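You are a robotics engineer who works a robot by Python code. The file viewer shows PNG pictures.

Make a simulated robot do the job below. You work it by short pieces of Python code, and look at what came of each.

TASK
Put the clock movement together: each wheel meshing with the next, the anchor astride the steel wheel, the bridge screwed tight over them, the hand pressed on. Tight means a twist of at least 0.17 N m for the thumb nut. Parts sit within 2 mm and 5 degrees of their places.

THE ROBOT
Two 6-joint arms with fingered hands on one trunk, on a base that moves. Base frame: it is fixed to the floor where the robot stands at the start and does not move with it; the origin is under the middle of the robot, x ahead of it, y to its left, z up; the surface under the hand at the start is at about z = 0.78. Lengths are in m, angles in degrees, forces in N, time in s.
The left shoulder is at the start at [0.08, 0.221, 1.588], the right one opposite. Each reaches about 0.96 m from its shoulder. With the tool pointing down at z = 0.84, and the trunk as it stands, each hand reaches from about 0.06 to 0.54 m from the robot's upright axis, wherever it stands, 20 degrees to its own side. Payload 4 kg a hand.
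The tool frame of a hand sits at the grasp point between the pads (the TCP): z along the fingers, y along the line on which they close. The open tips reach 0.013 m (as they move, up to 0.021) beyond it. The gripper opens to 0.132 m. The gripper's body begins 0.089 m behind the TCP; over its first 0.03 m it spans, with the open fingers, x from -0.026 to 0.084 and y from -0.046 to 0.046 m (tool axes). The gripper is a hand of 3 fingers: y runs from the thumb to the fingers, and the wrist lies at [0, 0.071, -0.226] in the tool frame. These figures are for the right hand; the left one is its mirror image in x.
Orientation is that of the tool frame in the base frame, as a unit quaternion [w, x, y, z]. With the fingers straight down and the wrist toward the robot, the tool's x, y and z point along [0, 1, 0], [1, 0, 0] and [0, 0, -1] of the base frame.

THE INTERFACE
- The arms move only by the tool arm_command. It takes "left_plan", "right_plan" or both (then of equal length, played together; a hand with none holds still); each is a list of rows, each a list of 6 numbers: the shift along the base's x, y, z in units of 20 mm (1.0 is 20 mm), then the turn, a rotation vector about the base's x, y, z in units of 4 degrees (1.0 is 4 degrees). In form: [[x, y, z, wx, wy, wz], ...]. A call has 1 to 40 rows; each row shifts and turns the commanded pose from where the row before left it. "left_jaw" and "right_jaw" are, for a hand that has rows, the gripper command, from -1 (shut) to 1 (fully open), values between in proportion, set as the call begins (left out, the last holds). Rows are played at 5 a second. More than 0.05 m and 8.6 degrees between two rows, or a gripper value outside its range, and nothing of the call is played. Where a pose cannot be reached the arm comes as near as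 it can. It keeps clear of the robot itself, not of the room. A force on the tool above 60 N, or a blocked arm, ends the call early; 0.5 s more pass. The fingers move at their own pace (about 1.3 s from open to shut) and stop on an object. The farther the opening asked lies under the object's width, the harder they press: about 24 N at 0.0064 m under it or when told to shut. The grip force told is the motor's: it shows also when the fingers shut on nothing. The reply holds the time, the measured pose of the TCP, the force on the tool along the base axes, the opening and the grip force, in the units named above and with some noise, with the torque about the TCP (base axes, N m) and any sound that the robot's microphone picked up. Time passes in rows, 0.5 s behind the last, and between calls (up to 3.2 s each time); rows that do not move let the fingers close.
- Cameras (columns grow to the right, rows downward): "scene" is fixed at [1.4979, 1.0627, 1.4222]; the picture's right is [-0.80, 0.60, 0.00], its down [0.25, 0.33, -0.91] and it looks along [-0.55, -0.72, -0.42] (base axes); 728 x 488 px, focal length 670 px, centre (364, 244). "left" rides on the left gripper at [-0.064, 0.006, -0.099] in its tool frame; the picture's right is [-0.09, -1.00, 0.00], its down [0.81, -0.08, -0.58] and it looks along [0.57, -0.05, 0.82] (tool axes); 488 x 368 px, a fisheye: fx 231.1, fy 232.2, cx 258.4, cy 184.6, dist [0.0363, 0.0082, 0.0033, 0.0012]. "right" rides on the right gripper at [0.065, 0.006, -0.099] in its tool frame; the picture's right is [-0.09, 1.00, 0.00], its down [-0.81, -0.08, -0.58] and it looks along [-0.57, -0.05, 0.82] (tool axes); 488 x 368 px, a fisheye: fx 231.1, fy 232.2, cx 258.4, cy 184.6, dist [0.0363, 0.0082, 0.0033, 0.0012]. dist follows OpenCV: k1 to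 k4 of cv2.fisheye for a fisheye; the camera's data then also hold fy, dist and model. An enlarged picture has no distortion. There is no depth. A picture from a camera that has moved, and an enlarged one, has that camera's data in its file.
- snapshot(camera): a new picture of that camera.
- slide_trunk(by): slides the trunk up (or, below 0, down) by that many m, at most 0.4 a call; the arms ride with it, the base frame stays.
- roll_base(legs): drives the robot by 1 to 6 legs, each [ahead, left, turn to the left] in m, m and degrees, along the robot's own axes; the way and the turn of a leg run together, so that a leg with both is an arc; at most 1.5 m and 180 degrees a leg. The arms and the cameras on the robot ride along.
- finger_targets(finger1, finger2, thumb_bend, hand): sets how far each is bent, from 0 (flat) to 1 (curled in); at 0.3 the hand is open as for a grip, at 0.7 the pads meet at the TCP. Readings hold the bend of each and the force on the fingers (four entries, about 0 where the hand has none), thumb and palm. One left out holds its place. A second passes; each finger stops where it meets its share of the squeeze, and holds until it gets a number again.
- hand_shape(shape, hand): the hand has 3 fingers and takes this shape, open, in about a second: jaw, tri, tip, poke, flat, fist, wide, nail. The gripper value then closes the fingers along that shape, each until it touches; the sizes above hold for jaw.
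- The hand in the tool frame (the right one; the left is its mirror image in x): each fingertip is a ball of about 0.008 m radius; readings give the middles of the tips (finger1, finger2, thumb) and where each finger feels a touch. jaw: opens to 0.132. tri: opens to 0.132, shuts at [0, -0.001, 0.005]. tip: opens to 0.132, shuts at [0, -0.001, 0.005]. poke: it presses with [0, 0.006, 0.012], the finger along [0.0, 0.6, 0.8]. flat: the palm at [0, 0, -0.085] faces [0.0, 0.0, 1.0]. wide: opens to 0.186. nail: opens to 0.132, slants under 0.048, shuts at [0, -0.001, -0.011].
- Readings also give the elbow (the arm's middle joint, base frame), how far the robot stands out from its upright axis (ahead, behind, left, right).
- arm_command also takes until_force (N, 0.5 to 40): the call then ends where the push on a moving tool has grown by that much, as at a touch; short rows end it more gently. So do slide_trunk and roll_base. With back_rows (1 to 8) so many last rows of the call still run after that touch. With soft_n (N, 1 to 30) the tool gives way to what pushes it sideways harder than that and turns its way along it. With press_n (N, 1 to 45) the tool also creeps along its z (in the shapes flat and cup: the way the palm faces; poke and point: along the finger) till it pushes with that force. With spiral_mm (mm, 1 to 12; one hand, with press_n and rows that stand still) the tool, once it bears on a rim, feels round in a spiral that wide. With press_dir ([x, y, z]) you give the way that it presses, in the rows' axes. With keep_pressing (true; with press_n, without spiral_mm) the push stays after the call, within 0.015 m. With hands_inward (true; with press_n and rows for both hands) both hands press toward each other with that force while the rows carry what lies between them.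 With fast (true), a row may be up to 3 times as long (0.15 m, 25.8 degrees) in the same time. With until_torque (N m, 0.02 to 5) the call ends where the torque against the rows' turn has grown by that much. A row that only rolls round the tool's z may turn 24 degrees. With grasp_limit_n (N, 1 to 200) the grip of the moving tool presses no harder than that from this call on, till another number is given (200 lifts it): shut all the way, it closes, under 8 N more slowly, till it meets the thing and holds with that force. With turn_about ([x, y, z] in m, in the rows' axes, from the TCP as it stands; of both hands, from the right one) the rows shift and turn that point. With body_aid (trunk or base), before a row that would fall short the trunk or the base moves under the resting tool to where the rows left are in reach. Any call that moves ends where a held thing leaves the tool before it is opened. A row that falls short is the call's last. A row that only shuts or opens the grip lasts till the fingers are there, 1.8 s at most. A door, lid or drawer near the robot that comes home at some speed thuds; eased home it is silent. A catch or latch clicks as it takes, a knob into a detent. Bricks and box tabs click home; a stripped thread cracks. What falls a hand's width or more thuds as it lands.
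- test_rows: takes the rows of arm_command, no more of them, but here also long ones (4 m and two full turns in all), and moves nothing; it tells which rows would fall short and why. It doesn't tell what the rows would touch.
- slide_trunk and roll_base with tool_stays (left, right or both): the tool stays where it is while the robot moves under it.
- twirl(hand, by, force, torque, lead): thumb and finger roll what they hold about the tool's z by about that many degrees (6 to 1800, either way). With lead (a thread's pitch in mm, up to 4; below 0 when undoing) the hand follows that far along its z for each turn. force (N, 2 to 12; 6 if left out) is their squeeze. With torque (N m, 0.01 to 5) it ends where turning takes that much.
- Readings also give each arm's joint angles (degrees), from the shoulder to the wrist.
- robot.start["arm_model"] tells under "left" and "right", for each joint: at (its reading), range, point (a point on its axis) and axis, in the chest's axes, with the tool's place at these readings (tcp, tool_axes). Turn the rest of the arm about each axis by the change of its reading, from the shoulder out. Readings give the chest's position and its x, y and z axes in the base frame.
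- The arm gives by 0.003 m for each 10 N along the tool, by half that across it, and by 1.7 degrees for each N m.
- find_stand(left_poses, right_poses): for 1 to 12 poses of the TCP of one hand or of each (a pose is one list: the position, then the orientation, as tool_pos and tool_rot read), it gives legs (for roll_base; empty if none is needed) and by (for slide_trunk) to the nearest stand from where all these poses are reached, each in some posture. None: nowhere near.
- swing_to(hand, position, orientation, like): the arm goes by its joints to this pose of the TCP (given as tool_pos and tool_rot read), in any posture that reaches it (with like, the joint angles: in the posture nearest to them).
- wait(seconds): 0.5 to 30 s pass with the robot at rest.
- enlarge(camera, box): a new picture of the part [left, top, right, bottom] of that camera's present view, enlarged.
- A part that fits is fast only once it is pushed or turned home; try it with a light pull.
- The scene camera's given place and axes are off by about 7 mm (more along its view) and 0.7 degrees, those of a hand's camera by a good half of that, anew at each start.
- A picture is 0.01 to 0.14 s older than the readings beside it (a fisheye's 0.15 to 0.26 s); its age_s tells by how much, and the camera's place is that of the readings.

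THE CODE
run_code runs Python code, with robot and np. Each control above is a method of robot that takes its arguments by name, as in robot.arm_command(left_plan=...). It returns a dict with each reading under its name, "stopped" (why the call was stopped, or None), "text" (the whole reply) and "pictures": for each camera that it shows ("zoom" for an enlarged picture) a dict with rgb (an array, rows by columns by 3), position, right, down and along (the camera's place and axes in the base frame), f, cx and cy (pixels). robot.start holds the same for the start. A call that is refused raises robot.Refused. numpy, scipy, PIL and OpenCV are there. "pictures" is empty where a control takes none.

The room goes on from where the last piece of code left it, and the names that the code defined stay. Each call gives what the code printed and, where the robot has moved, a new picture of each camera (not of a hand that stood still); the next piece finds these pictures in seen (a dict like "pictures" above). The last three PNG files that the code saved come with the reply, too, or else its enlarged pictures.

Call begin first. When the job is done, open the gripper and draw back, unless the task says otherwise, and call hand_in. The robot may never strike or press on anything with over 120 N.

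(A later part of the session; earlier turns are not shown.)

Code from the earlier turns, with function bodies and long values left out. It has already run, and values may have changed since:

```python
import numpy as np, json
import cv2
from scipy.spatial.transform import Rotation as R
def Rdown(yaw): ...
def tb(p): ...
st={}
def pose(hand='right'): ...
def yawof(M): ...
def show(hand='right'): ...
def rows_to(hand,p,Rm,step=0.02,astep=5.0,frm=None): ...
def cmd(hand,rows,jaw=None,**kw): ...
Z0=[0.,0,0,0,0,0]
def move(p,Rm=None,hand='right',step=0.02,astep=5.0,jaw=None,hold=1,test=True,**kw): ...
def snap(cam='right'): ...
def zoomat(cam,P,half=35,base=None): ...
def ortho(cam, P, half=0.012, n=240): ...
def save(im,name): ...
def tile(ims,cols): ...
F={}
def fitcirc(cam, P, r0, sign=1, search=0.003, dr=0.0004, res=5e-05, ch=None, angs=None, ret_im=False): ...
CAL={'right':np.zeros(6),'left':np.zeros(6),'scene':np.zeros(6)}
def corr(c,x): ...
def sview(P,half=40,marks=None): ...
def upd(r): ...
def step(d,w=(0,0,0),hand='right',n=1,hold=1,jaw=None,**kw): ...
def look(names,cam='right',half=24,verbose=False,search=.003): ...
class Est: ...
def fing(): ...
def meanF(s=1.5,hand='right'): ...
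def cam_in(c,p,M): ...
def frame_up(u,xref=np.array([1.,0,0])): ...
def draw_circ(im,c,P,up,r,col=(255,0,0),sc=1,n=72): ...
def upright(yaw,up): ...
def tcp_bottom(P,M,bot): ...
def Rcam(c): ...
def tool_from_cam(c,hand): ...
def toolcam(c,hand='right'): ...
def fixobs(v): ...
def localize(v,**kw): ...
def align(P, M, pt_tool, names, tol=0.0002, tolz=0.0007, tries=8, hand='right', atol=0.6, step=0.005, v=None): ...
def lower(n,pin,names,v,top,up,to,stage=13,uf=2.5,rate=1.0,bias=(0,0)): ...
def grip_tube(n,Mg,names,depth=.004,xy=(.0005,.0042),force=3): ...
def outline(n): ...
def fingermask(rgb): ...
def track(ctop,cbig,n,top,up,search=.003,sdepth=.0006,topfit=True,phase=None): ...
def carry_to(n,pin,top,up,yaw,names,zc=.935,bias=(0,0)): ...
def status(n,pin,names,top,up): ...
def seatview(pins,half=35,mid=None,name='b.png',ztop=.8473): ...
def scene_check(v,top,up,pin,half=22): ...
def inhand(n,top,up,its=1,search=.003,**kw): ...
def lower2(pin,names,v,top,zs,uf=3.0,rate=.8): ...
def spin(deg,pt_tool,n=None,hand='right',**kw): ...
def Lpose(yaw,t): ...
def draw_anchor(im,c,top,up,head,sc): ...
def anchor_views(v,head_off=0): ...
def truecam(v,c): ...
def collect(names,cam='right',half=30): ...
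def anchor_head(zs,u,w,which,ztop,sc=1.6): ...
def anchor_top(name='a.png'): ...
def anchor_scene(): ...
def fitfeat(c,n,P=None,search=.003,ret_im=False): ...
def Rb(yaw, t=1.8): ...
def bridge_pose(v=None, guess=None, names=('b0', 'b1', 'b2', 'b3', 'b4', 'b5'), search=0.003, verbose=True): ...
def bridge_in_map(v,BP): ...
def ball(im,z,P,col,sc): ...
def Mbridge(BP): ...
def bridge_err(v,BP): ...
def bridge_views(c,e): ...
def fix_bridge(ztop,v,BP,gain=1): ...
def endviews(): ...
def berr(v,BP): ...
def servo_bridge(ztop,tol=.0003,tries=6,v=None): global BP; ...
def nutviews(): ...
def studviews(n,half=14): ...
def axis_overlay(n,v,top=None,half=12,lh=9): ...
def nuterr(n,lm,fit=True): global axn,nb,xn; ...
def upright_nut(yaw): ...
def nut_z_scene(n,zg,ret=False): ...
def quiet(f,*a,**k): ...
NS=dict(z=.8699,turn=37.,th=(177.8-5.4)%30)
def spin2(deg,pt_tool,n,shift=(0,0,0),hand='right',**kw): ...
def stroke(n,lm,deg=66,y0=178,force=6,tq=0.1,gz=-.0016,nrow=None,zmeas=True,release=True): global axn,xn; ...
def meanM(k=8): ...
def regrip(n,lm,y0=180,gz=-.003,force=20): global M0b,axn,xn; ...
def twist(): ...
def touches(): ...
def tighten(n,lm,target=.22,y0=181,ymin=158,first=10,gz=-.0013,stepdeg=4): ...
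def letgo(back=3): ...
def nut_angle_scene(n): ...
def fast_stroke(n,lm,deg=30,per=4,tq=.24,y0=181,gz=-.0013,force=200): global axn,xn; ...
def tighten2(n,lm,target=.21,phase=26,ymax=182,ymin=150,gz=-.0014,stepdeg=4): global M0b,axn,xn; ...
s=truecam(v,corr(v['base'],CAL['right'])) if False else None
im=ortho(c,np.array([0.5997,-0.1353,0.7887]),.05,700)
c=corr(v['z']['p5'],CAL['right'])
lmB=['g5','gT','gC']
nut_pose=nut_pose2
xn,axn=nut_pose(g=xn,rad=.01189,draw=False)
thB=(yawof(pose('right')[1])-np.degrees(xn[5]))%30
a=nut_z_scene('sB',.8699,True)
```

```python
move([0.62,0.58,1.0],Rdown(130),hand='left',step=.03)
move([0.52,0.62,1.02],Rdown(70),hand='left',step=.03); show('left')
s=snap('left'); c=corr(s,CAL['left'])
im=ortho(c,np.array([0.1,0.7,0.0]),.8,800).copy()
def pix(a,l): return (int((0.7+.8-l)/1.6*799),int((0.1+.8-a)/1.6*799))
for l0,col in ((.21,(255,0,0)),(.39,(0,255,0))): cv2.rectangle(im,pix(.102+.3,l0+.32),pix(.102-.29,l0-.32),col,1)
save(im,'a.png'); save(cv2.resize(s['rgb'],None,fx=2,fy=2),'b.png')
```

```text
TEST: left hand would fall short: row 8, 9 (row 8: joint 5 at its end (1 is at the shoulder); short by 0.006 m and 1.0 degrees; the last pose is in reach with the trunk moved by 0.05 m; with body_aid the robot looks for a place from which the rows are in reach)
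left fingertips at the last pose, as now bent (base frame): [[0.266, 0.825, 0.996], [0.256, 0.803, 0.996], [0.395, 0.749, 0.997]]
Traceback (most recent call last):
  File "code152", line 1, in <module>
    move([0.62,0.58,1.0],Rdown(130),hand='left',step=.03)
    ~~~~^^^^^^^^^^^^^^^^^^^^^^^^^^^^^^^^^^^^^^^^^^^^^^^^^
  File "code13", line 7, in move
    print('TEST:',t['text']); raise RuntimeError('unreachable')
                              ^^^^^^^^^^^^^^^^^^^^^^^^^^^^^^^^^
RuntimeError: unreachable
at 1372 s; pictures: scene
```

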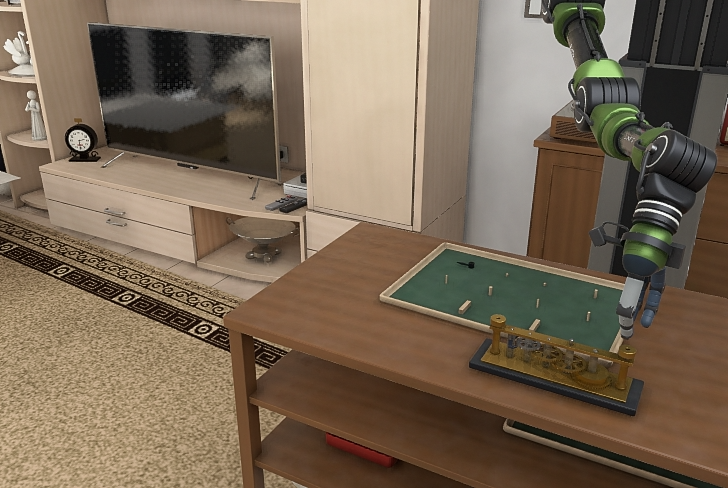

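```python
def reach(hand,p,M):
    t=robot.test_rows(**{hand+'_plan':rows_to(hand,p,M,.03,6)}); return 'every row is in reach' in t['text'],t['text'][:130].replace('\n',' ')
for p in ([.6,.66,.92],[.55,.72,.92],[.5,.78,.92]):
    for y in (150,120,90):
        print(p,y,reach('left',p,Rdown(y)))
```

```text
[0.6, 0.66, 0.92] 150 (True, 'every row is in reach left fingertips at the last pose, as now bent (base frame): [[0.204, 0.866, 0.916], [0.202, 0.842, 0.916], [')
[0.6, 0.66, 0.92] 120 (False, 'left hand would fall short: row 10, 11 (row 10: joint 5 at its end (1 is at the shoulder); short by 0.017 m and 2.0 degrees; the l')
[0.6, 0.66, 0.92] 90 (False, 'left hand would fall short: row 8, 9, 10, 11, 12 (row 8: joint 5 at its end (1 is at the shoulder); short by 0.017 m and 3.0 degre')
[0.55, 0.72, 0.92] 150 (True, 'every row is in reach left fingertips at the last pose, as now bent (base frame): [[0.135, 0.9, 0.917], [0.132, 0.876, 0.916], [0.')
[0.55, 0.72, 0.92] 120 (False, 'left hand would fall short: row 11, 12, 13, 14 (row 11: joint 5 at its end (1 is at the shoulder); short by 0.018 m and 2.0 degree')
[0.55, 0.72, 0.92] 90 (False, 'left hand would fall short: row 8, 9, 10, 11, 12, 13, 14 (row 8: joint 5 at its end (1 is at the shoulder); short by 0.008 m and 1')
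[0.5, 0.78, 0.92] 150 (True, 'every row is in reach left fingertips at the last pose, as now bent (base frame): [[0.064, 0.934, 0.917], [0.061, 0.91, 0.917], [0')
[0.5, 0.78, 0.92] 120 (False, 'left hand would fall short: row 11, 12, 13, 14, 15, 16 (row 11: joint 5 at its end (1 is at the shoulder); short by 0.018 m and 2.')
[0.5, 0.78, 0.92] 90 (False, 'left hand would fall short: row 9, 10, 11, 12, 13, 14, 15, 16 (row 9: joint 5 at its end (1 is at the shoulder); short by 0.03 m a')
at 1372 s; pictures: scene
```

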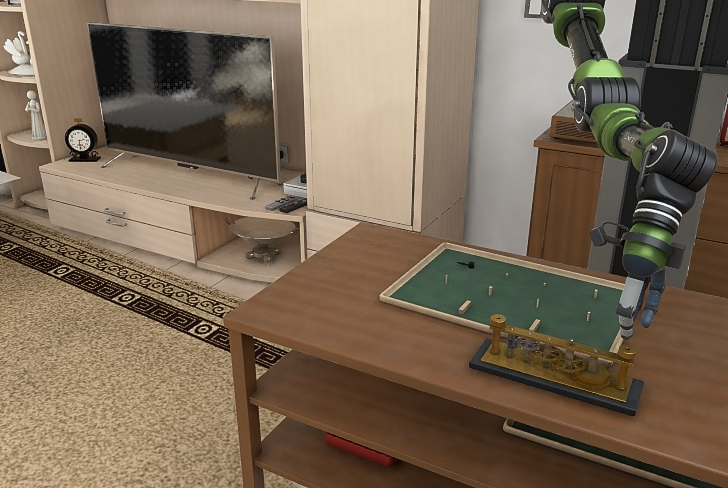

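```python
move([0.80,0.29,1.0],Rdown(180),step=.03)
s=snap('right'); c=corr(s,CAL['right'])
im=ortho(c,np.array([0.6,0.7,0.78]),.5,700).copy()
for a in np.arange(.2,1.1,.1):
    for l in np.arange(.3,1.2,.1): cv2.circle(im,(int((1.2-l)*699),int((1.1-a)*699)),2,(255,0,0),-1)
save(im,'a.png'); save(cv2.resize(s['rgb'],None,fx=2,fy=2,interpolation=cv2.INTER_CUBIC),'b.png')
```

```text
at 1374 s; pictures: scene, right, a.png, b.png
```

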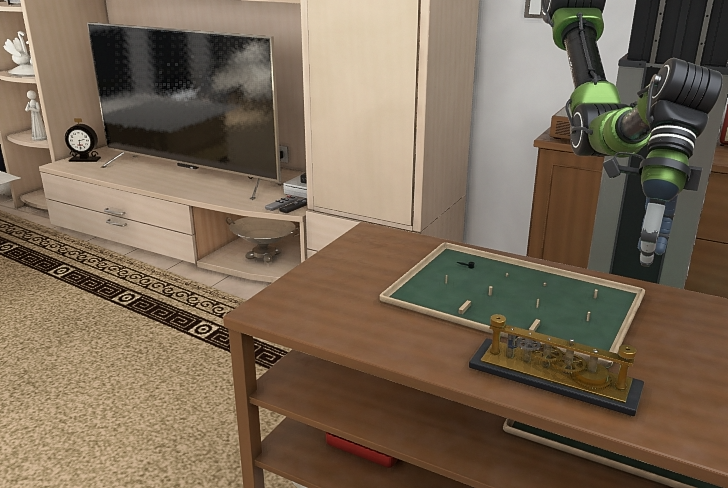

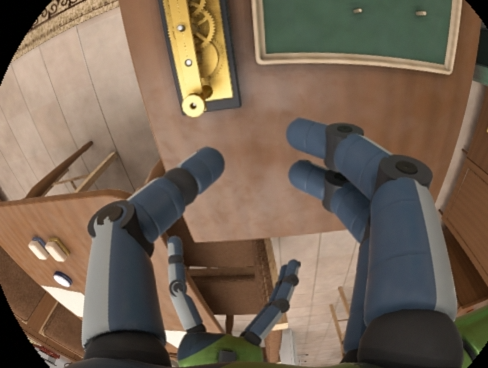

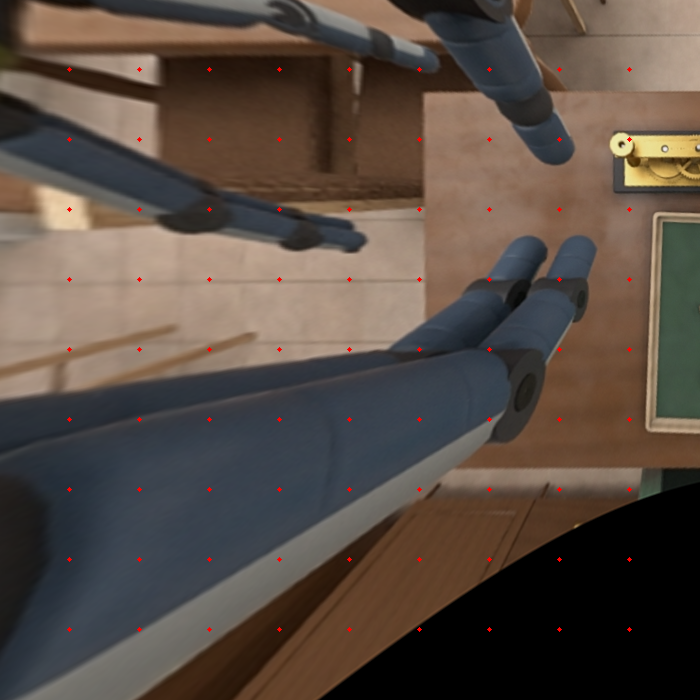

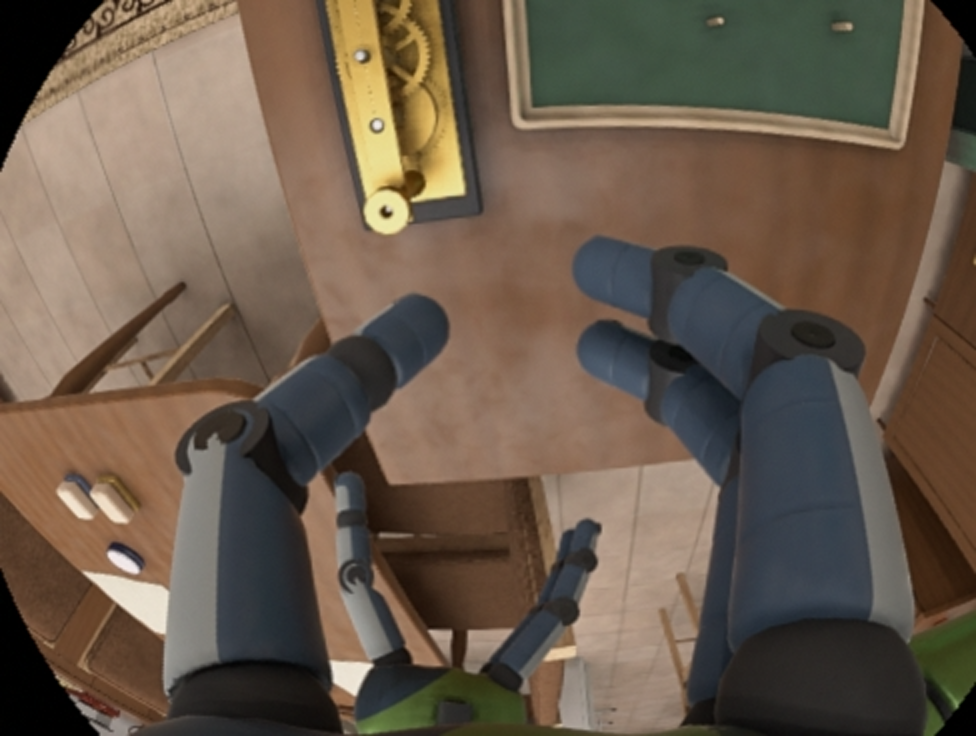

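```python
move([0.56,0.66,0.93],Rdown(152),hand='left',step=.03); show('left')
s=snap('left'); c=corr(s,CAL['left'])
im=ortho(c,np.array([0.1,0.5,0.0]),.8,800).copy()
def pix(a,l): return (int((0.5+.8-l)/1.6*799),int((0.1+.8-a)/1.6*799))
for l0,col in ((.21,(255,0,0)),(.39,(0,255,0))): cv2.rectangle(im,pix(.102+.3,l0+.32),pix(.102-.29,l0-.32),col,1)
save(im,'a.png'); save(cv2.resize(s['rgb'],None,fx=2,fy=2),'b.png')
```

```text
left t 1376.9 pos [0.5617 0.6604 0.9302] yaw 152.07 z [ 0.0001 -0.0063 -1.    ] F [-1.1  0.  -0.5] M [ 0.    0.   -0.03] gap 0.1321 grip 0.0 stop None
at 1377 s; pictures: scene, left, a.png, b.png
```

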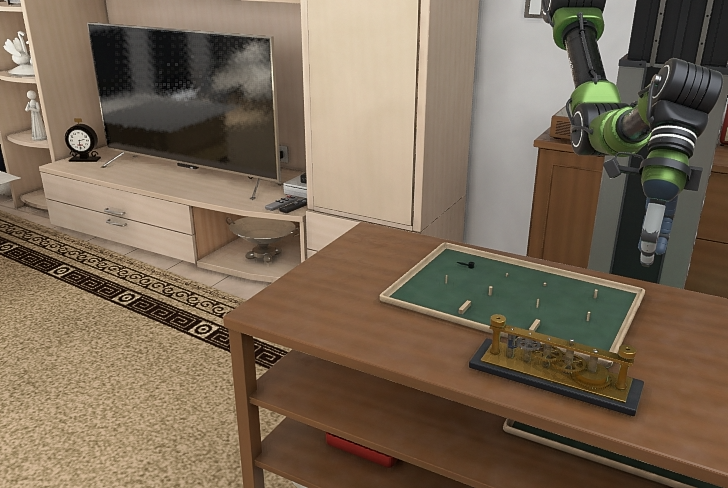

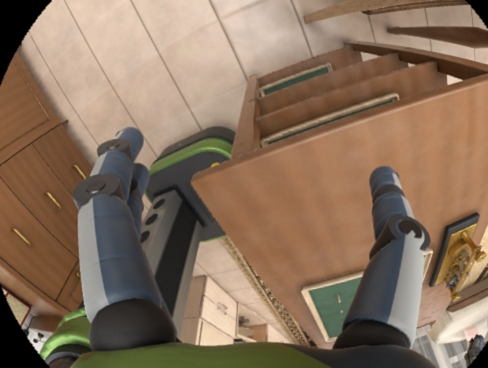

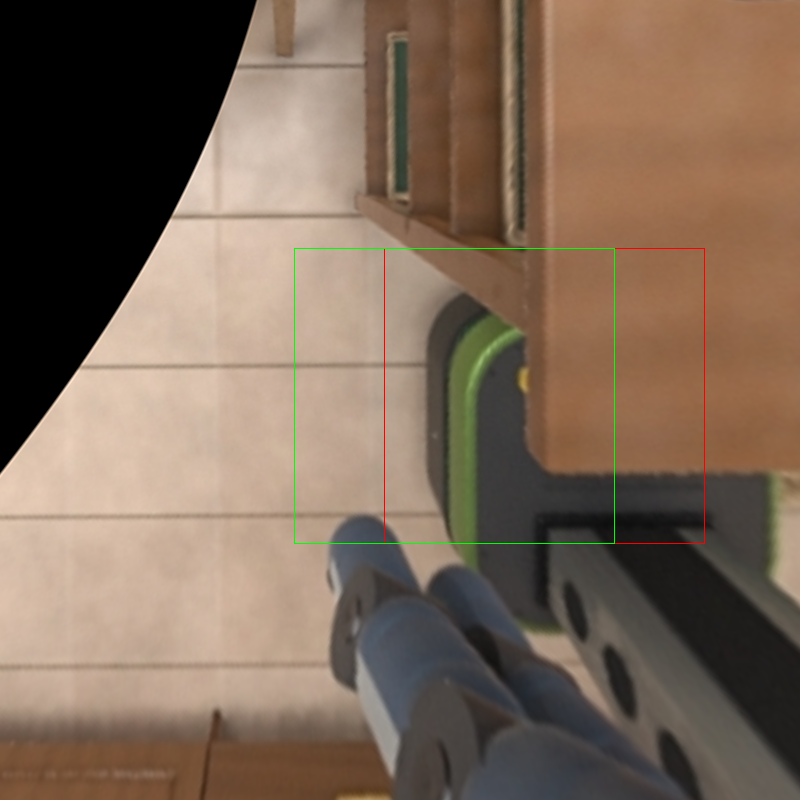

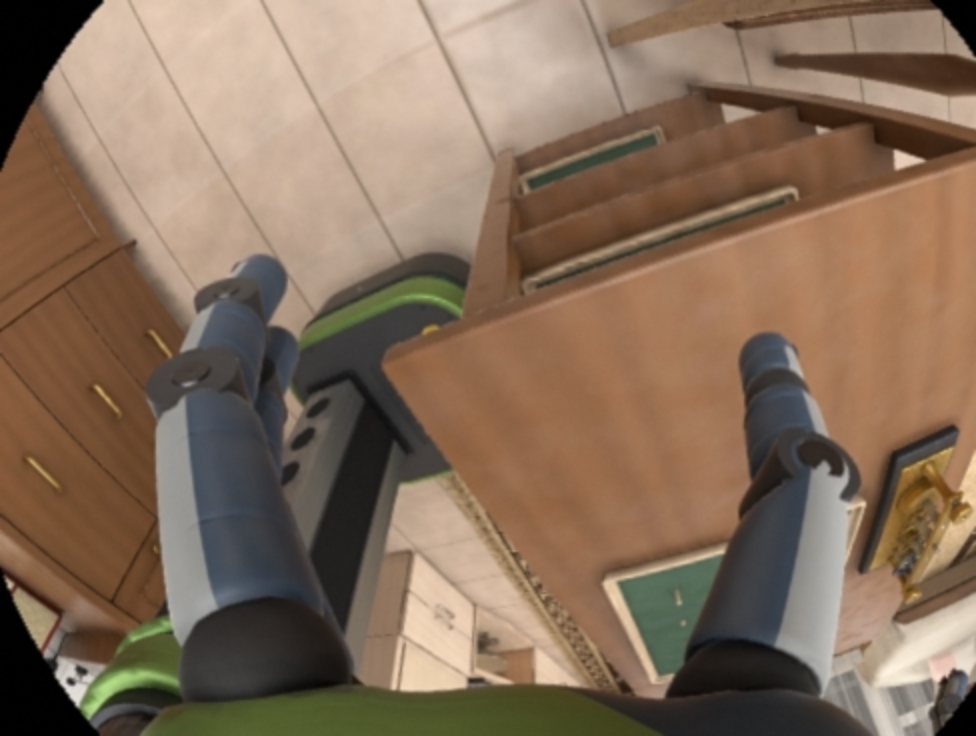

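```python
r=upd(robot.roll_base(legs=[[0.0,0.18,0]])); print(r['stopped'],st['robot x, y, heading'],tb(np.r_[st['robot x, y, heading'][:2],0])); show('right'); show('left')
move([0.8676,0.289,0.92],Rdown(178),step=.02); show('right')
v=look(lmB+['gA'],verbose=True,search=.005); print(v['true'][0])
for y in (182,150,120,110,100): print(y,reach('right',[0.8676,0.289,0.868],Rdown(y)))
```

```text
None [-0.0653, 0.3972, 24.1] [0.1033 0.3891 0.    ]
right t 1379.3 pos [0.7996 0.4677 1.0012] yaw 179.63 z [-0.0066  0.0029 -1.    ] F [-1.1 -0.4  0.5] M [-0.03 -0.01 -0.03] gap 0.0318 grip 0.1 stop None
left t 1379.3 pos [0.5595 0.839  0.9319] yaw 152.07 z [-0.0006 -0.0044 -1.    ] F [ 0.1 -0.2 -0.3] M [ 0.01 -0.    0.01] gap 0.1321 grip 0.0 stop None
right t 1382.0 pos [0.868  0.2893 0.9198] yaw 178.07 z [ 0.0021 -0.0034 -1.    ] F [ 0.3 -0.5  1. ] M [0.04 0.01 0.03] gap 0.0318 grip 0.1 stop None
loc [-0.75  0.19  0.62] [-0.01  0.1  -0.05] {'gT': 0.0}
[0.8667 0.2904 0.9205]
182 (True, 'every row is in reach right fingertips at the last pose, as now bent (base frame): [[0.656, 0.598, 0.863], [0.645, 0.62, 0.864], [')
150 (True, 'every row is in reach right fingertips at the last pose, as now bent (base frame): [[0.647, 0.61, 0.863], [0.65, 0.634, 0.863], [0')
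120 (True, 'every row is in reach right fingertips at the last pose, as now bent (base frame): [[0.646, 0.625, 0.863], [0.66, 0.644, 0.863], [')
110 (True, 'every row is in reach right fingertips at the last pose, as now bent (base frame): [[0.647, 0.629, 0.864], [0.664, 0.646, 0.864], ')
100 (False, 'right hand would fall short: row 14 (row 14: the arm is stretched; short by 0.003 m and 4.0 degrees; the last pose is in reach wit')
at 1382 s; pictures: scene, right, left, 4872_zoom.png, 4873_zoom.png
```

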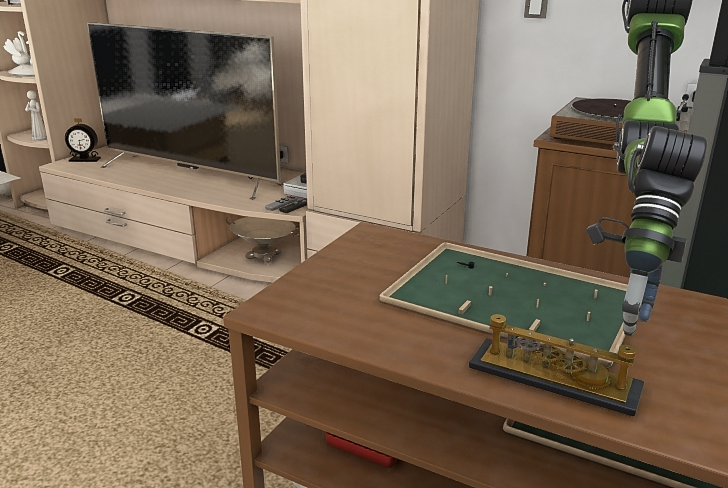

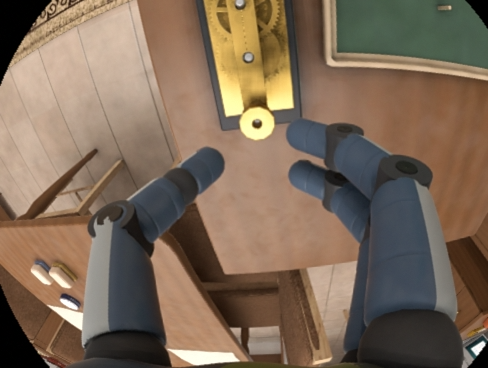

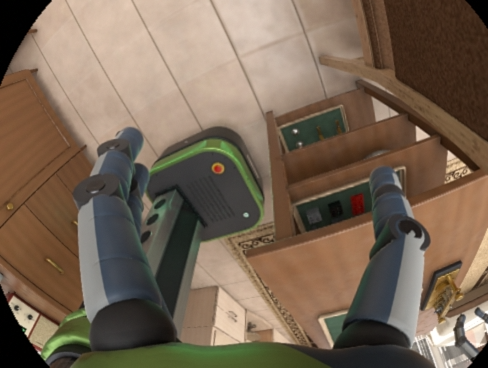

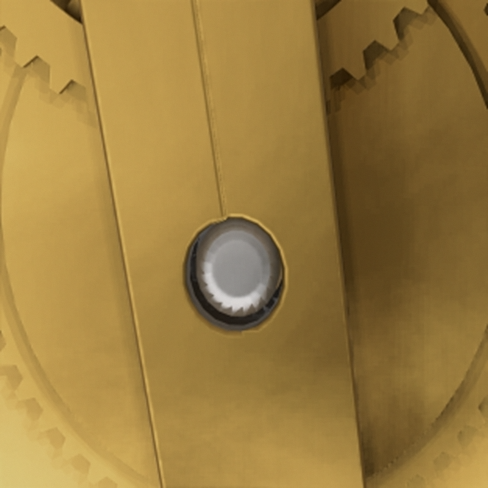

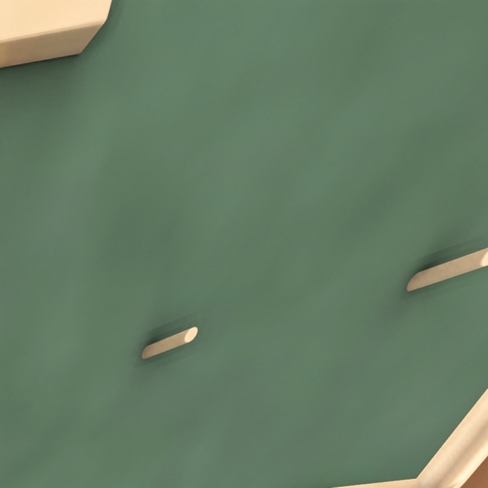

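```python
def nut_find(g,search=.004):
    zr=zoomat('right',np.array(g[:3]),40,toolcam(snap())); c=toolcam(zr)
    Mp=frame_up(np.array([0,0,-1.]),np.array([1.,0,0])); P=np.array(g[:3]); cc=cam_in(c,P,Mp)
    f=fitcirc(cc,np.zeros(3),.0036,1,search=search); g2=np.r_[P+Mp@f['C'],0,0,0,.012]
    x,ax=quiet(nut_pose2,zr,g=g2,draw=False,rad=.01189)
    x,ax=quiet(nut_pose2,zr,g=np.r_[x[:3],0,0,0,.012],draw=False,rad=.01189)
    return x,ax
def align_nut(gp,M1,tol=.0006,tolz=.0005,tries=7,verbose=False,g=None):
    global xn,axn
    g=gp if g is None else g
    for i in range(tries):
        xn,axn=nut_find(g); p,M=pose('right'); e=M@(xn[:3]-gp); a=np.degrees(R.from_matrix(M1@M.T).as_rotvec())
        if verbose: print('   nut',(xn[:3]*1e3).round(1),'ang',a.round(1))
        if np.linalg.norm(e)>.012: raise RuntimeError('nut lost')
        if np.hypot(*e[:2])<tol and abs(e[2])<tolz and np.linalg.norm(a)<1: return True
        if i==tries-1: return False
        if abs(e[2])<tolz: e[2]=0
        step(e*1e3,a if np.linalg.norm(a)>=1 else (0,0,0),n=max(1,int(np.ceil(np.linalg.norm(a)/3))),hold=2); g=gp
def strokeB(n='sB',deg=66,y0=178,force=6,tq=.1,gz=-.0015,nrow=None):
    gp=np.array([.0005,.0018,gz]); M1=Rdown(y0); P=np.r_[F[n][:2]+NS.get('off',0),NS['z']+NS.get('dz',0)]
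    move(P+[0,0,.0012]-M1@gp,M1,astep=6,step=.01)
    ok=align_nut(gp,M1)
    th=(yawof(pose('right')[1])-np.degrees(xn[5]))%30; prev=NS.get('last',0); d=(NS['th']-th-prev+15)%30-15+prev; NS['th']=th; NS['turn']+=d
    cmd('right',[Z0]*2,jaw=-0.6); cmd('right',[Z0]*7,jaw=-1,grasp_limit_n=force)
    ya=yawof(pose('right')[1])
    r=spin2(-deg,xn[:3]+axn*.004,nrow or int(np.ceil(deg/5)),shift=np.array(NS.get('sh',(0,0,0)))*deg/66,until_torque=tq); turned=(ya-yawof(pose('right')[1])+90)%360-90
    Fm=tb(r['right_wrist_force']); Mm=tb(r['right_moment']); stop=r['stopped']
    cmd('right',[Z0]*3,jaw=-0.52)
    a=nut_z_scene(n,NS['z'],True)
    if a[2]>1.8 and a[3]<1.5e-4 and abs(a[0]-NS['z'])<.0006: NS['z']=float(a[0])
    NS['last']=turned-7
    print('prev %.1f total %.0f | ok %d nut'%(d,NS['turn'],ok),(xn[:3]*1e3).round(1),'hand %.0f'%turned,'F',Fm.round(1),'M',Mm.round(2),'z %.5f lat %.2f sc %.1f'%(a[0],a[1]*1e3,a[2]))
    return stop
NS=dict(z=.8698,turn=12.,th=thB,off=np.array([0,0.]),sh=(-.7,-.2,-.1),dz=.0003)
gp=np.array([.0005,.0018,-.0015]); M1=Rdown(178)
move(np.r_[F['sB'][:2],.8701+.012]-M1@gp,M1,step=.01); x,_=nut_find([.0005,.0018,.0105]); print((x[:3]*1e3).round(2))
for i in range(3):
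    if strokeB(): break
```

```text
[ 0.57  1.27 13.21]
prev 0.1 total 12 | ok 1 nut [ 0.8  2.  -1.2] hand 66 F [-2.8 -0.4  0.2] M [-0.01  0.02  0.02] z 0.86967 lat -0.28 sc 2.3
prev 62.6 total 75 | ok 1 nut [ 0.1  2.  -1.1] hand 66 F [-2.6 -1.   0.2] M [0.02 0.05 0.06] z 0.86956 lat -0.27 sc 2.2
prev 57.7 total 132 | ok 1 nut [ 0.6  2.  -1.9] hand 66 F [-1.9 -1.9 -0.1] M [-0.01  0.02  0.06] z 0.86935 lat -0.27 sc 2.3
at 1424 s; pictures: scene, right, 4941_zoom.png, 4944_zoom.png, 4949_zoom.png
```

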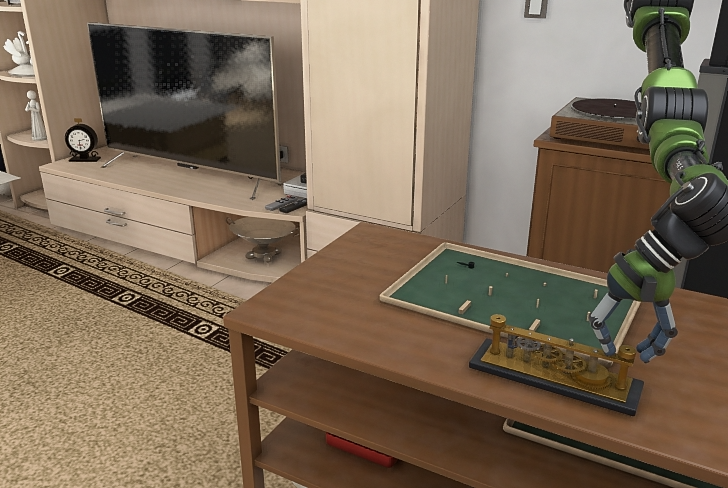

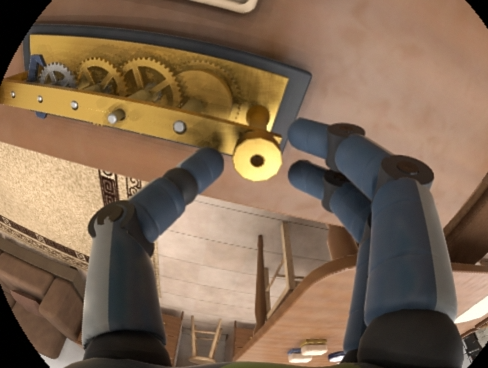

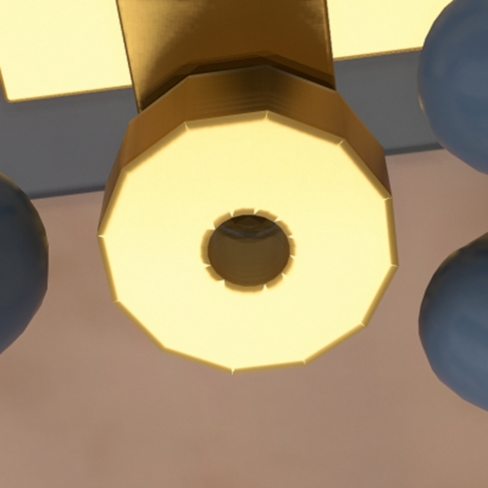

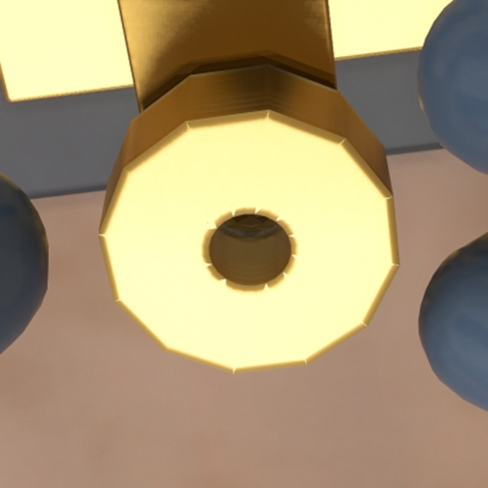

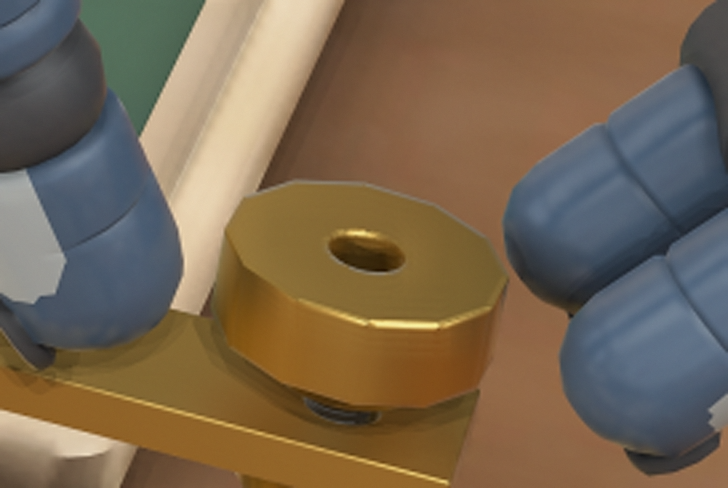

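```python
NS['sh']=(-1.2,-.5,-.1)
for i in range(11):
    if strokeB(): break
save(sview(np.r_[F['sB'][:2],.86],14)['rgb'],'a.png')
```

```text
prev 65.8 total 198 | ok 1 nut [ 0.4  2.2 -1.9] hand 66 F [ 2.3  1.5 -0.6] M [-0.01 -0.02  0.03] z 0.86916 lat -0.26 sc 2.2
prev 57.0 total 255 | ok 1 nut [ 0.8  1.4 -1.1] hand 66 F [-2.   2.4  1.1] M [0.02 0.02 0.02] z 0.86901 lat -0.25 sc 2.2
prev 57.2 total 312 | ok 1 nut [ 0.2  1.9 -1.1] hand 66 F [2.2 3.  0.8] M [-0.01 -0.01 -0.01] z 0.86882 lat -0.27 sc 2.3
prev 66.8 total 379 | ok 1 nut [ 0.2  1.9 -1.7] hand 66 F [2.4 0.4 0.9] M [0.   0.   0.03] z 0.86867 lat -0.24 sc 2.2
prev 58.5 total 438 | ok 1 nut [ 0.7  1.8 -1.5] hand 66 F [2.5 1.5 0.4] M [ 0.05 -0.02  0.02] z 0.86850 lat -0.26 sc 2.3
prev 63.4 total 501 | ok 1 nut [ 0.4  2.2 -1.1] hand 66 F [ 5.   1.7 -0.1] M [ 0.03 -0.05  0.  ] z 0.86836 lat -0.23 sc 2.3
prev 64.3 total 565 | ok 1 nut [ 0.6  1.8 -1.8] hand 66 F [1.6 2.1 0.2] M [0.03 0.03 0.02] z 0.86819 lat -0.25 sc 2.3
prev 53.1 total 618 | ok 1 nut [ 0.5  1.2 -1.3] hand 66 F [ 3.1  1.1 -0.5] M [ 0.02 -0.02 -0.01] z 0.86804 lat -0.25 sc 2.2
prev 60.9 total 679 | ok 1 nut [ 0.4  1.9 -1.5] hand 66 F [ 4.7  0.9 -0.1] M [ 0.02 -0.05  0.04] z 0.86789 lat -0.26 sc 2.3
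prev 64.4 total 744 | ok 1 nut [ 0.8  1.6 -1.6] hand 66 F [ 2.9  1.3 -0.6] M [ 0.03 -0.06  0.02] z 0.86775 lat -0.25 sc 2.2
prev 54.0 total 798 | ok 1 nut [ 0.8  1.8 -1.9] hand 66 F [ 4.3  2.7 -0.7] M [ 0.01 -0.02  0.  ] z 0.86757 lat -0.24 sc 2.3
at 1568 s; pictures: scene, a.png
```

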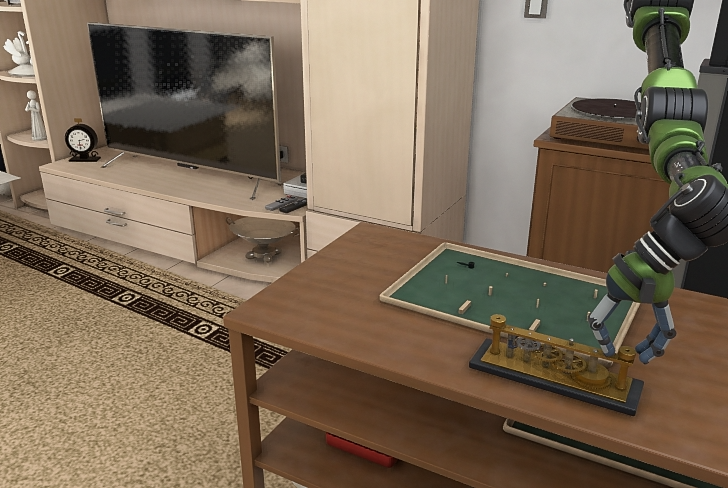

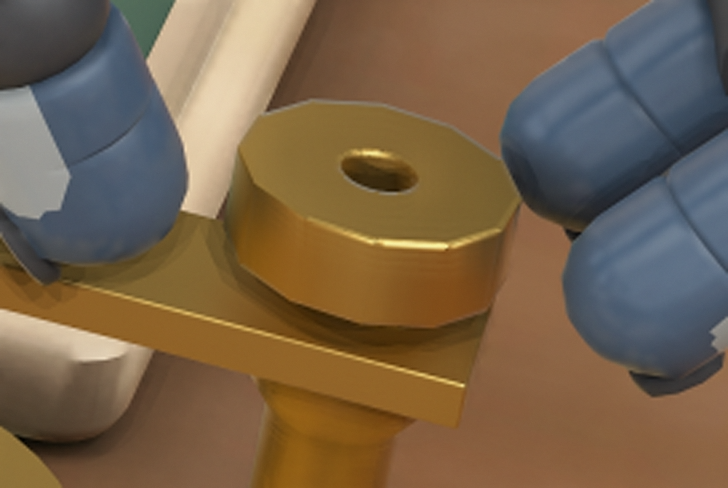

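```python
NS['sh']=(-.3,0,-.05)
for i in range(12):
    z0=NS['z']
    if strokeB(deg=60,nrow=14,gz=-.0013) or (z0-NS['z']<.00006 and NS['z']<.8664): break
save(sview(np.r_[F['sB'][:2],.86],14)['rgb'],'a.png')
```

```text
prev 62.1 total 860 | ok 1 nut [ 0.6  1.6 -1.5] hand 60 F [-3.5  0.3  0.2] M [0.03 0.01 0.04] z 0.86737 lat -0.24 sc 2.2
prev 58.7 total 918 | ok 1 nut [ 0.9  1.6 -1.5] hand 60 F [ 0.6 -1.1  0. ] M [-0.01 -0.02  0.01] z 0.86722 lat -0.25 sc 2.2
prev 54.1 total 973 | ok 1 nut [ 0.2  1.4 -1.2] hand 60 F [-0.2  1.6 -0.3] M [0.03 0.03 0.02] z 0.86709 lat -0.22 sc 2.2
prev 47.7 total 1020 | ok 1 nut [ 0.4  1.7 -1.4] hand 60 F [ 1.  -2.5 -1.4] M [-0.05 -0.03  0.03] z 0.86697 lat -0.26 sc 2.3
prev 52.9 total 1073 | ok 1 nut [ 0.5  1.7 -1.7] hand 60 F [-3.8 -0.1 -0.8] M [-0.01  0.04  0.06] z 0.86677 lat -0.24 sc 2.2
prev 58.4 total 1132 | ok 1 nut [ 0.4  1.7 -1.3] hand 60 F [-0.7 -1.4  1. ] M [-0.04 -0.01  0.  ] z 0.86667 lat -0.26 sc 2.2
prev 58.5 total 1190 | ok 1 nut [ 0.1  1.9 -1. ] hand 60 F [-0.3  0.8 -0.1] M [ 0.01 -0.03  0.02] z 0.86646 lat -0.26 sc 2.2
prev 53.6 total 1244 | ok 1 nut [ 0.7  1.5 -1.3] hand 60 F [-0.4 -1.4  0.5] M [ 0.01 -0.01  0.05] z 0.86635 lat -0.25 sc 2.2
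prev 51.0 total 1295 | ok 1 nut [ 0.8  1.5 -0.9] hand 60 F [-2.4  0.8  0.5] M [-0.    0.02  0.02] z 0.86618 lat -0.26 sc 2.1
prev 58.2 total 1353 | ok 1 nut [ 0.3  2.3 -1.7] hand 60 F [-2.3 -1.  -0.4] M [-0.   -0.01  0.03] z 0.86603 lat -0.23 sc 2.1
prev 59.3 total 1412 | ok 1 nut [ 0.2  1.6 -1.1] hand 60 F [ 0.5 -0.6 -0.3] M [ 0.01 -0.04  0.11] z 0.86592 lat -0.26 sc 2.2
STOPPED stopped in row 11 (right hand): the torque grew by the amount asked; the commanded pose is now the measured one
prev 49.8 total 1462 | ok 1 nut [ 0.7  1.7 -1.5] hand 41 F [-1.3 -1.6  0. ] M [-0.02 -0.    0.07] z 0.86588 lat -0.25 sc 2.1
at 1719 s; pictures: scene, right, a.png
```

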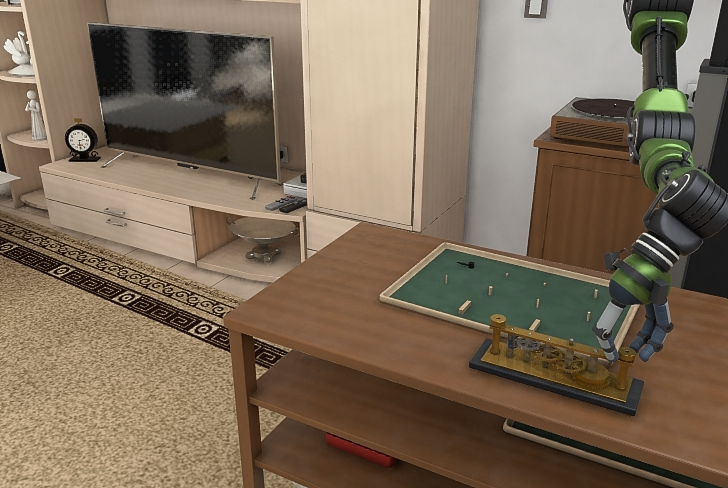

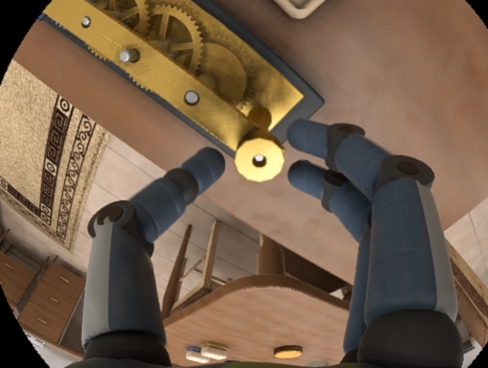

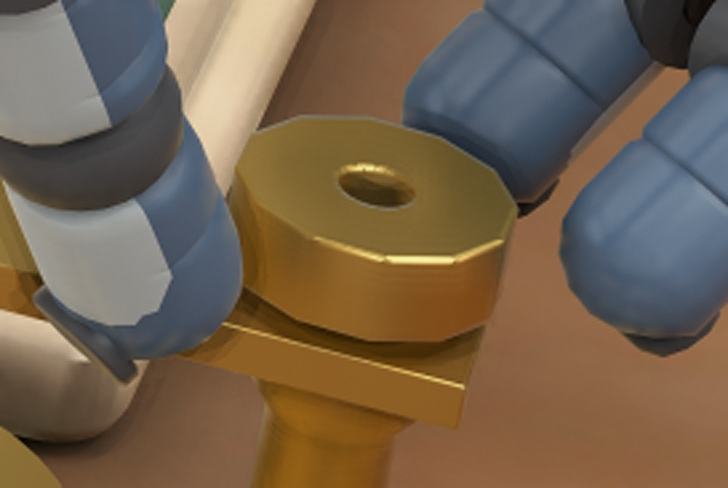

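```python
def tighten3(n,target=.215,phase=26,ymax=181,ymin=132,gz=-.0015,stepdeg=5):
    global M0b
    gp=np.array([.0005,.0018,gz]); M1=Rdown(176); P=np.r_[F[n][:2]+NS.get('off',0),NS['z']+NS.get('dz',0)]
    move(P+[0,0,.0012]-M1@gp,M1,astep=6,step=.01); align_nut(gp,M1,tol=.001,tolz=.001)
    th=(yawof(pose('right')[1])-np.degrees(xn[5]))%30; print('nut angle %.1f before %.1f'%(th,NS['th'])); NS['th']=th
    y0=ymax-((ymax-th-phase)%30); print('y0 %.1f'%y0); M1=Rdown(y0)
    move(P+[0,0,.0005]-M1@gp,M1,astep=4,step=.01); print(align_nut(gp,M1,tol=.0005,tolz=.0004,tries=9),(xn[:3]*1e3).round(1),np.degrees(xn[5])%30)
    M0b=meanM(8)
    cmd('right',[Z0]*2,jaw=-0.6); cmd('right',[Z0]*6,jaw=-1,grasp_limit_n=6); cmd('right',[Z0]*3,jaw=-1,grasp_limit_n=200); t=twist()
    while t<target and yawof(pose('right')[1])%360-stepdeg>ymin-1:
        spin2(-stepdeg,xn[:3]+axn*.004,4,until_torque=0.2); t=twist(); print('    touch z',[None if q is None else round(q[2]*1e3,1) for q in touches()],st['right_finger forces'])
    return t
t=tighten3('sB')
zs=sview(np.r_[F['sB'][:2],.86],14); zr=zoomat('right',np.array([0,0.001,0.003]),44,toolcam(snap())); save(tile([zr['rgb'],zs['rgb'][:,120:608]],2),'a.png')
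```

```text
nut angle 12.3 before 6.0
y0 158.3
True [ 0.8  1.9 -1.7] 25.7775217900353
yaw 158.2 nut angle 14.5 torque -0.076 (+-0.006) F [ 0.7 -1.1 -0. ] M [ 0.02  0.04 -0.08] nut [-0.3  2.3 -2. ]
yaw 153.2 nut angle 15.0 torque 0.011 (+-0.009) F [-1.6 -1.4  0. ] M [-0.02  0.02  0.01] nut [ 0.1  2.3 -1.8]
    touch z [5.1, 5.7, 2.9] [15.4, 12.1, 0.1, 0.1, 20.2, 0.0]
yaw 148.4 nut angle 13.9 torque 0.067 (+-0.007) F [-0.9 -2.6  0.1] M [0.   0.   0.07] nut [-0.2  2.3 -1.7]
    touch z [3.7, 4.2, 3.0] [15.2, 11.6, 0.1, 0.0, 20.5, 0.0]
yaw 143.1 nut angle 10.2 torque 0.112 (+-0.004) F [-4.3 -4.  -0.1] M [0.   0.03 0.12] nut [-0.1  2.5 -1.8]
    touch z [5.0, 4.9, 3.3] [18.1, 10.9, 0.0, 0.0, 20.4, 0.0]
yaw 138.4 nut angle 6.1 torque 0.120 (+-0.010) F [-4.2 -3.7  0.2] M [0.01 0.03 0.13] nut [-0.2  2.5 -1.6]
    touch z [4.2, 5.2, 2.4] [18.6, 11.2, 0.1, 0.0, 21.1, 0.0]
yaw 133.2 nut angle 2.1 torque 0.136 (+-0.006) F [-5.2 -2.6 -0.9] M [-0.01  0.03  0.14] nut [-0.4  2.6 -1.5]
    touch z [4.1, 4.4, 3.0] [18.8, 11.4, 0.0, 0.0, 20.4, 0.0]
at 1764 s; pictures: scene, right, a.png
```

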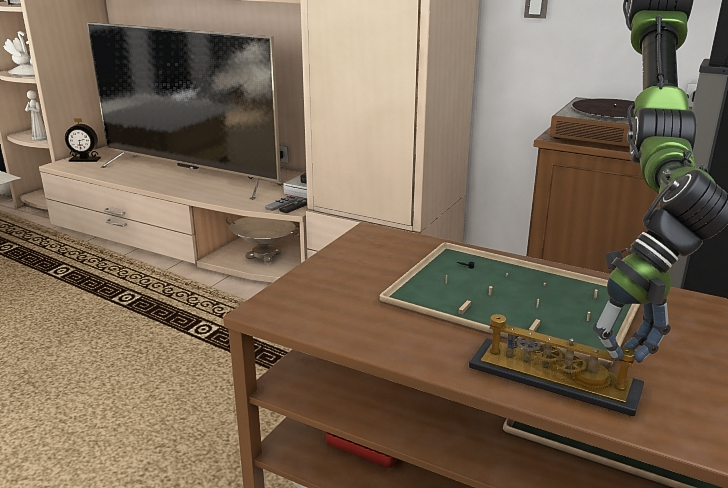

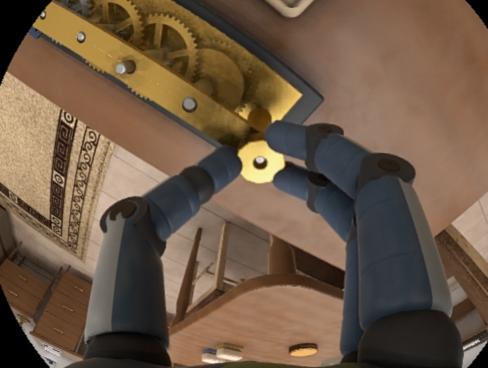

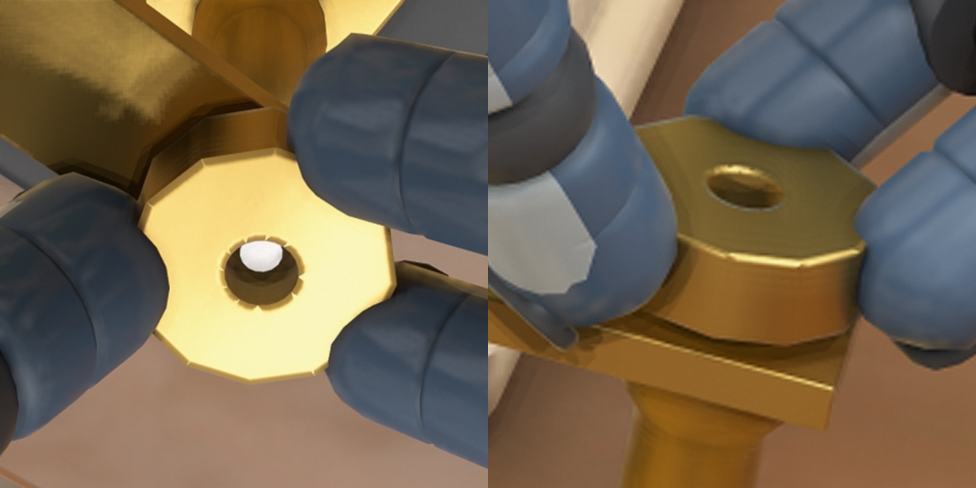

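```python
def tighten4(n,y0,target=.215,ymin=132,gz=-.0015,stepdeg=5):
    global M0b
    gp=np.array([.0005,.0018,gz]); M1=Rdown(y0); P=np.r_[F[n][:2]+NS.get('off',0),NS['z']+NS.get('dz',0)]
    move(P+[0,0,.0012]-M1@gp,M1,astep=6,step=.01); print(align_nut(gp,M1,tol=.0005,tolz=.0004,tries=9),(xn[:3]*1e3).round(1),'nut angle',(yawof(pose('right')[1])-np.degrees(xn[5]))%30)
    M0b=meanM(8)
    cmd('right',[Z0]*2,jaw=-0.6); cmd('right',[Z0]*6,jaw=-1,grasp_limit_n=6); cmd('right',[Z0]*3,jaw=-1,grasp_limit_n=200); t=twist()
    while t<target and yawof(pose('right')[1])%360-stepdeg>ymin-1:
        spin2(-stepdeg,xn[:3]+axn*.004,4,until_torque=0.2); t=twist(); print('    touch z',[None if q is None else round(q[2]*1e3,1) for q in touches()],st['right_finger forces'])
    return t
letgo(1.5)
t=tighten4('sB',179.5,target=.22)
zs=sview(np.r_[F['sB'][:2],.86],14); zr=zoomat('right',np.array([0,0.001,0.003]),44,toolcam(snap())); save(tile([zr['rgb'],zs['rgb'][:,120:608]],2),'a.png')
```

```text
True [ 0.6  1.7 -1.6] nut angle 2.797621447759383
yaw 179.5 nut angle 3.2 torque -0.041 (+-0.006) F [ 3.4 -0.1 -0. ] M [ 0.01  0.02 -0.04] nut [ 0.6  1.9 -2.7]
yaw 174.8 nut angle 2.0 torque 0.097 (+-0.005) F [ 3.1 -0.3  0.2] M [-0.01  0.    0.1 ] nut [ 0.5  1.8 -2.9]
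    touch z [4.7, 3.2, 4.1] [13.6, 10.2, 0.0, 0.1, 24.4, 0.0]
yaw 169.8 nut angle 27.1 torque 0.084 (+-0.006) F [ 2.8 -0.   0.1] M [ 0.01 -0.01  0.09] nut [ 0.5  1.8 -2.9]
    touch z [5.2, 4.8, 3.3] [13.8, 10.6, 0.1, 0.0, 23.8, 0.0]
yaw 164.7 nut angle 23.9 torque 0.148 (+-0.009) F [ 2.7  0.3 -0. ] M [-0.   -0.01  0.15] nut [ 0.3  1.6 -2.6]
    touch z [4.4, 4.2, 4.1] [14.5, 10.6, 0.1, 0.0, 24.1, 0.0]
yaw 159.8 nut angle 19.0 torque 0.154 (+-0.005) F [ 3.4  0.1 -0.1] M [-0.01 -0.02  0.16] nut [ 0.2  1.6 -2.5]
    touch z [3.7, 4.5, 4.3] [14.5, 10.7, 0.1, 0.0, 24.4, 0.0]
yaw 154.9 nut angle 14.9 torque 0.171 (+-0.008) F [ 3.3 -0.1 -0. ] M [-0.    0.01  0.17] nut [ 0.2  1.6 -2.4]
    touch z [3.8, 4.5, 4.2] [14.8, 10.6, 0.0, 0.0, 24.7, 0.0]
yaw 149.6 nut angle 10.1 torque 0.175 (+-0.006) F [ 2.5 -0.2  0. ] M [-0.01  0.    0.18] nut [ 0.2  1.7 -2.6]
    touch z [4.4, 4.1, 4.3] [15.3, 11.1, 0.0, 0.0, 24.4, 0.0]
yaw 144.8 nut angle 5.9 torque 0.192 (+-0.007) F [ 2.6  0.7 -0. ] M [ 0.01 -0.01  0.19] nut [ 0.2  1.7 -2.6]
    touch z [3.8, 4.2, 4.5] [15.1, 11.8, 0.1, 0.0, 24.3, 0.0]
yaw 139.7 nut angle 1.6 torque 0.201 (+-0.008) F [ 1.3  0.1 -0.1] M [-0.02 -0.02  0.2 ] nut [ 0.9  1.4 -3. ]
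    touch z [3.9, 4.6, 4.1] [15.4, 11.8, 0.1, 0.1, 23.3, 0.0]
yaw 134.9 nut angle 27.1 torque 0.345 (+-0.008) F [ 1.6  0.2 -0. ] M [ 0.01 -0.09  0.35] nut [ 0.4  1.5 -2.3]
    touch z [4.4, 3.7, 5.8] [18.3, 11.0, 0.0, 0.0, 26.3, 0.0]
at 1832 s; pictures: scene, a.png
```

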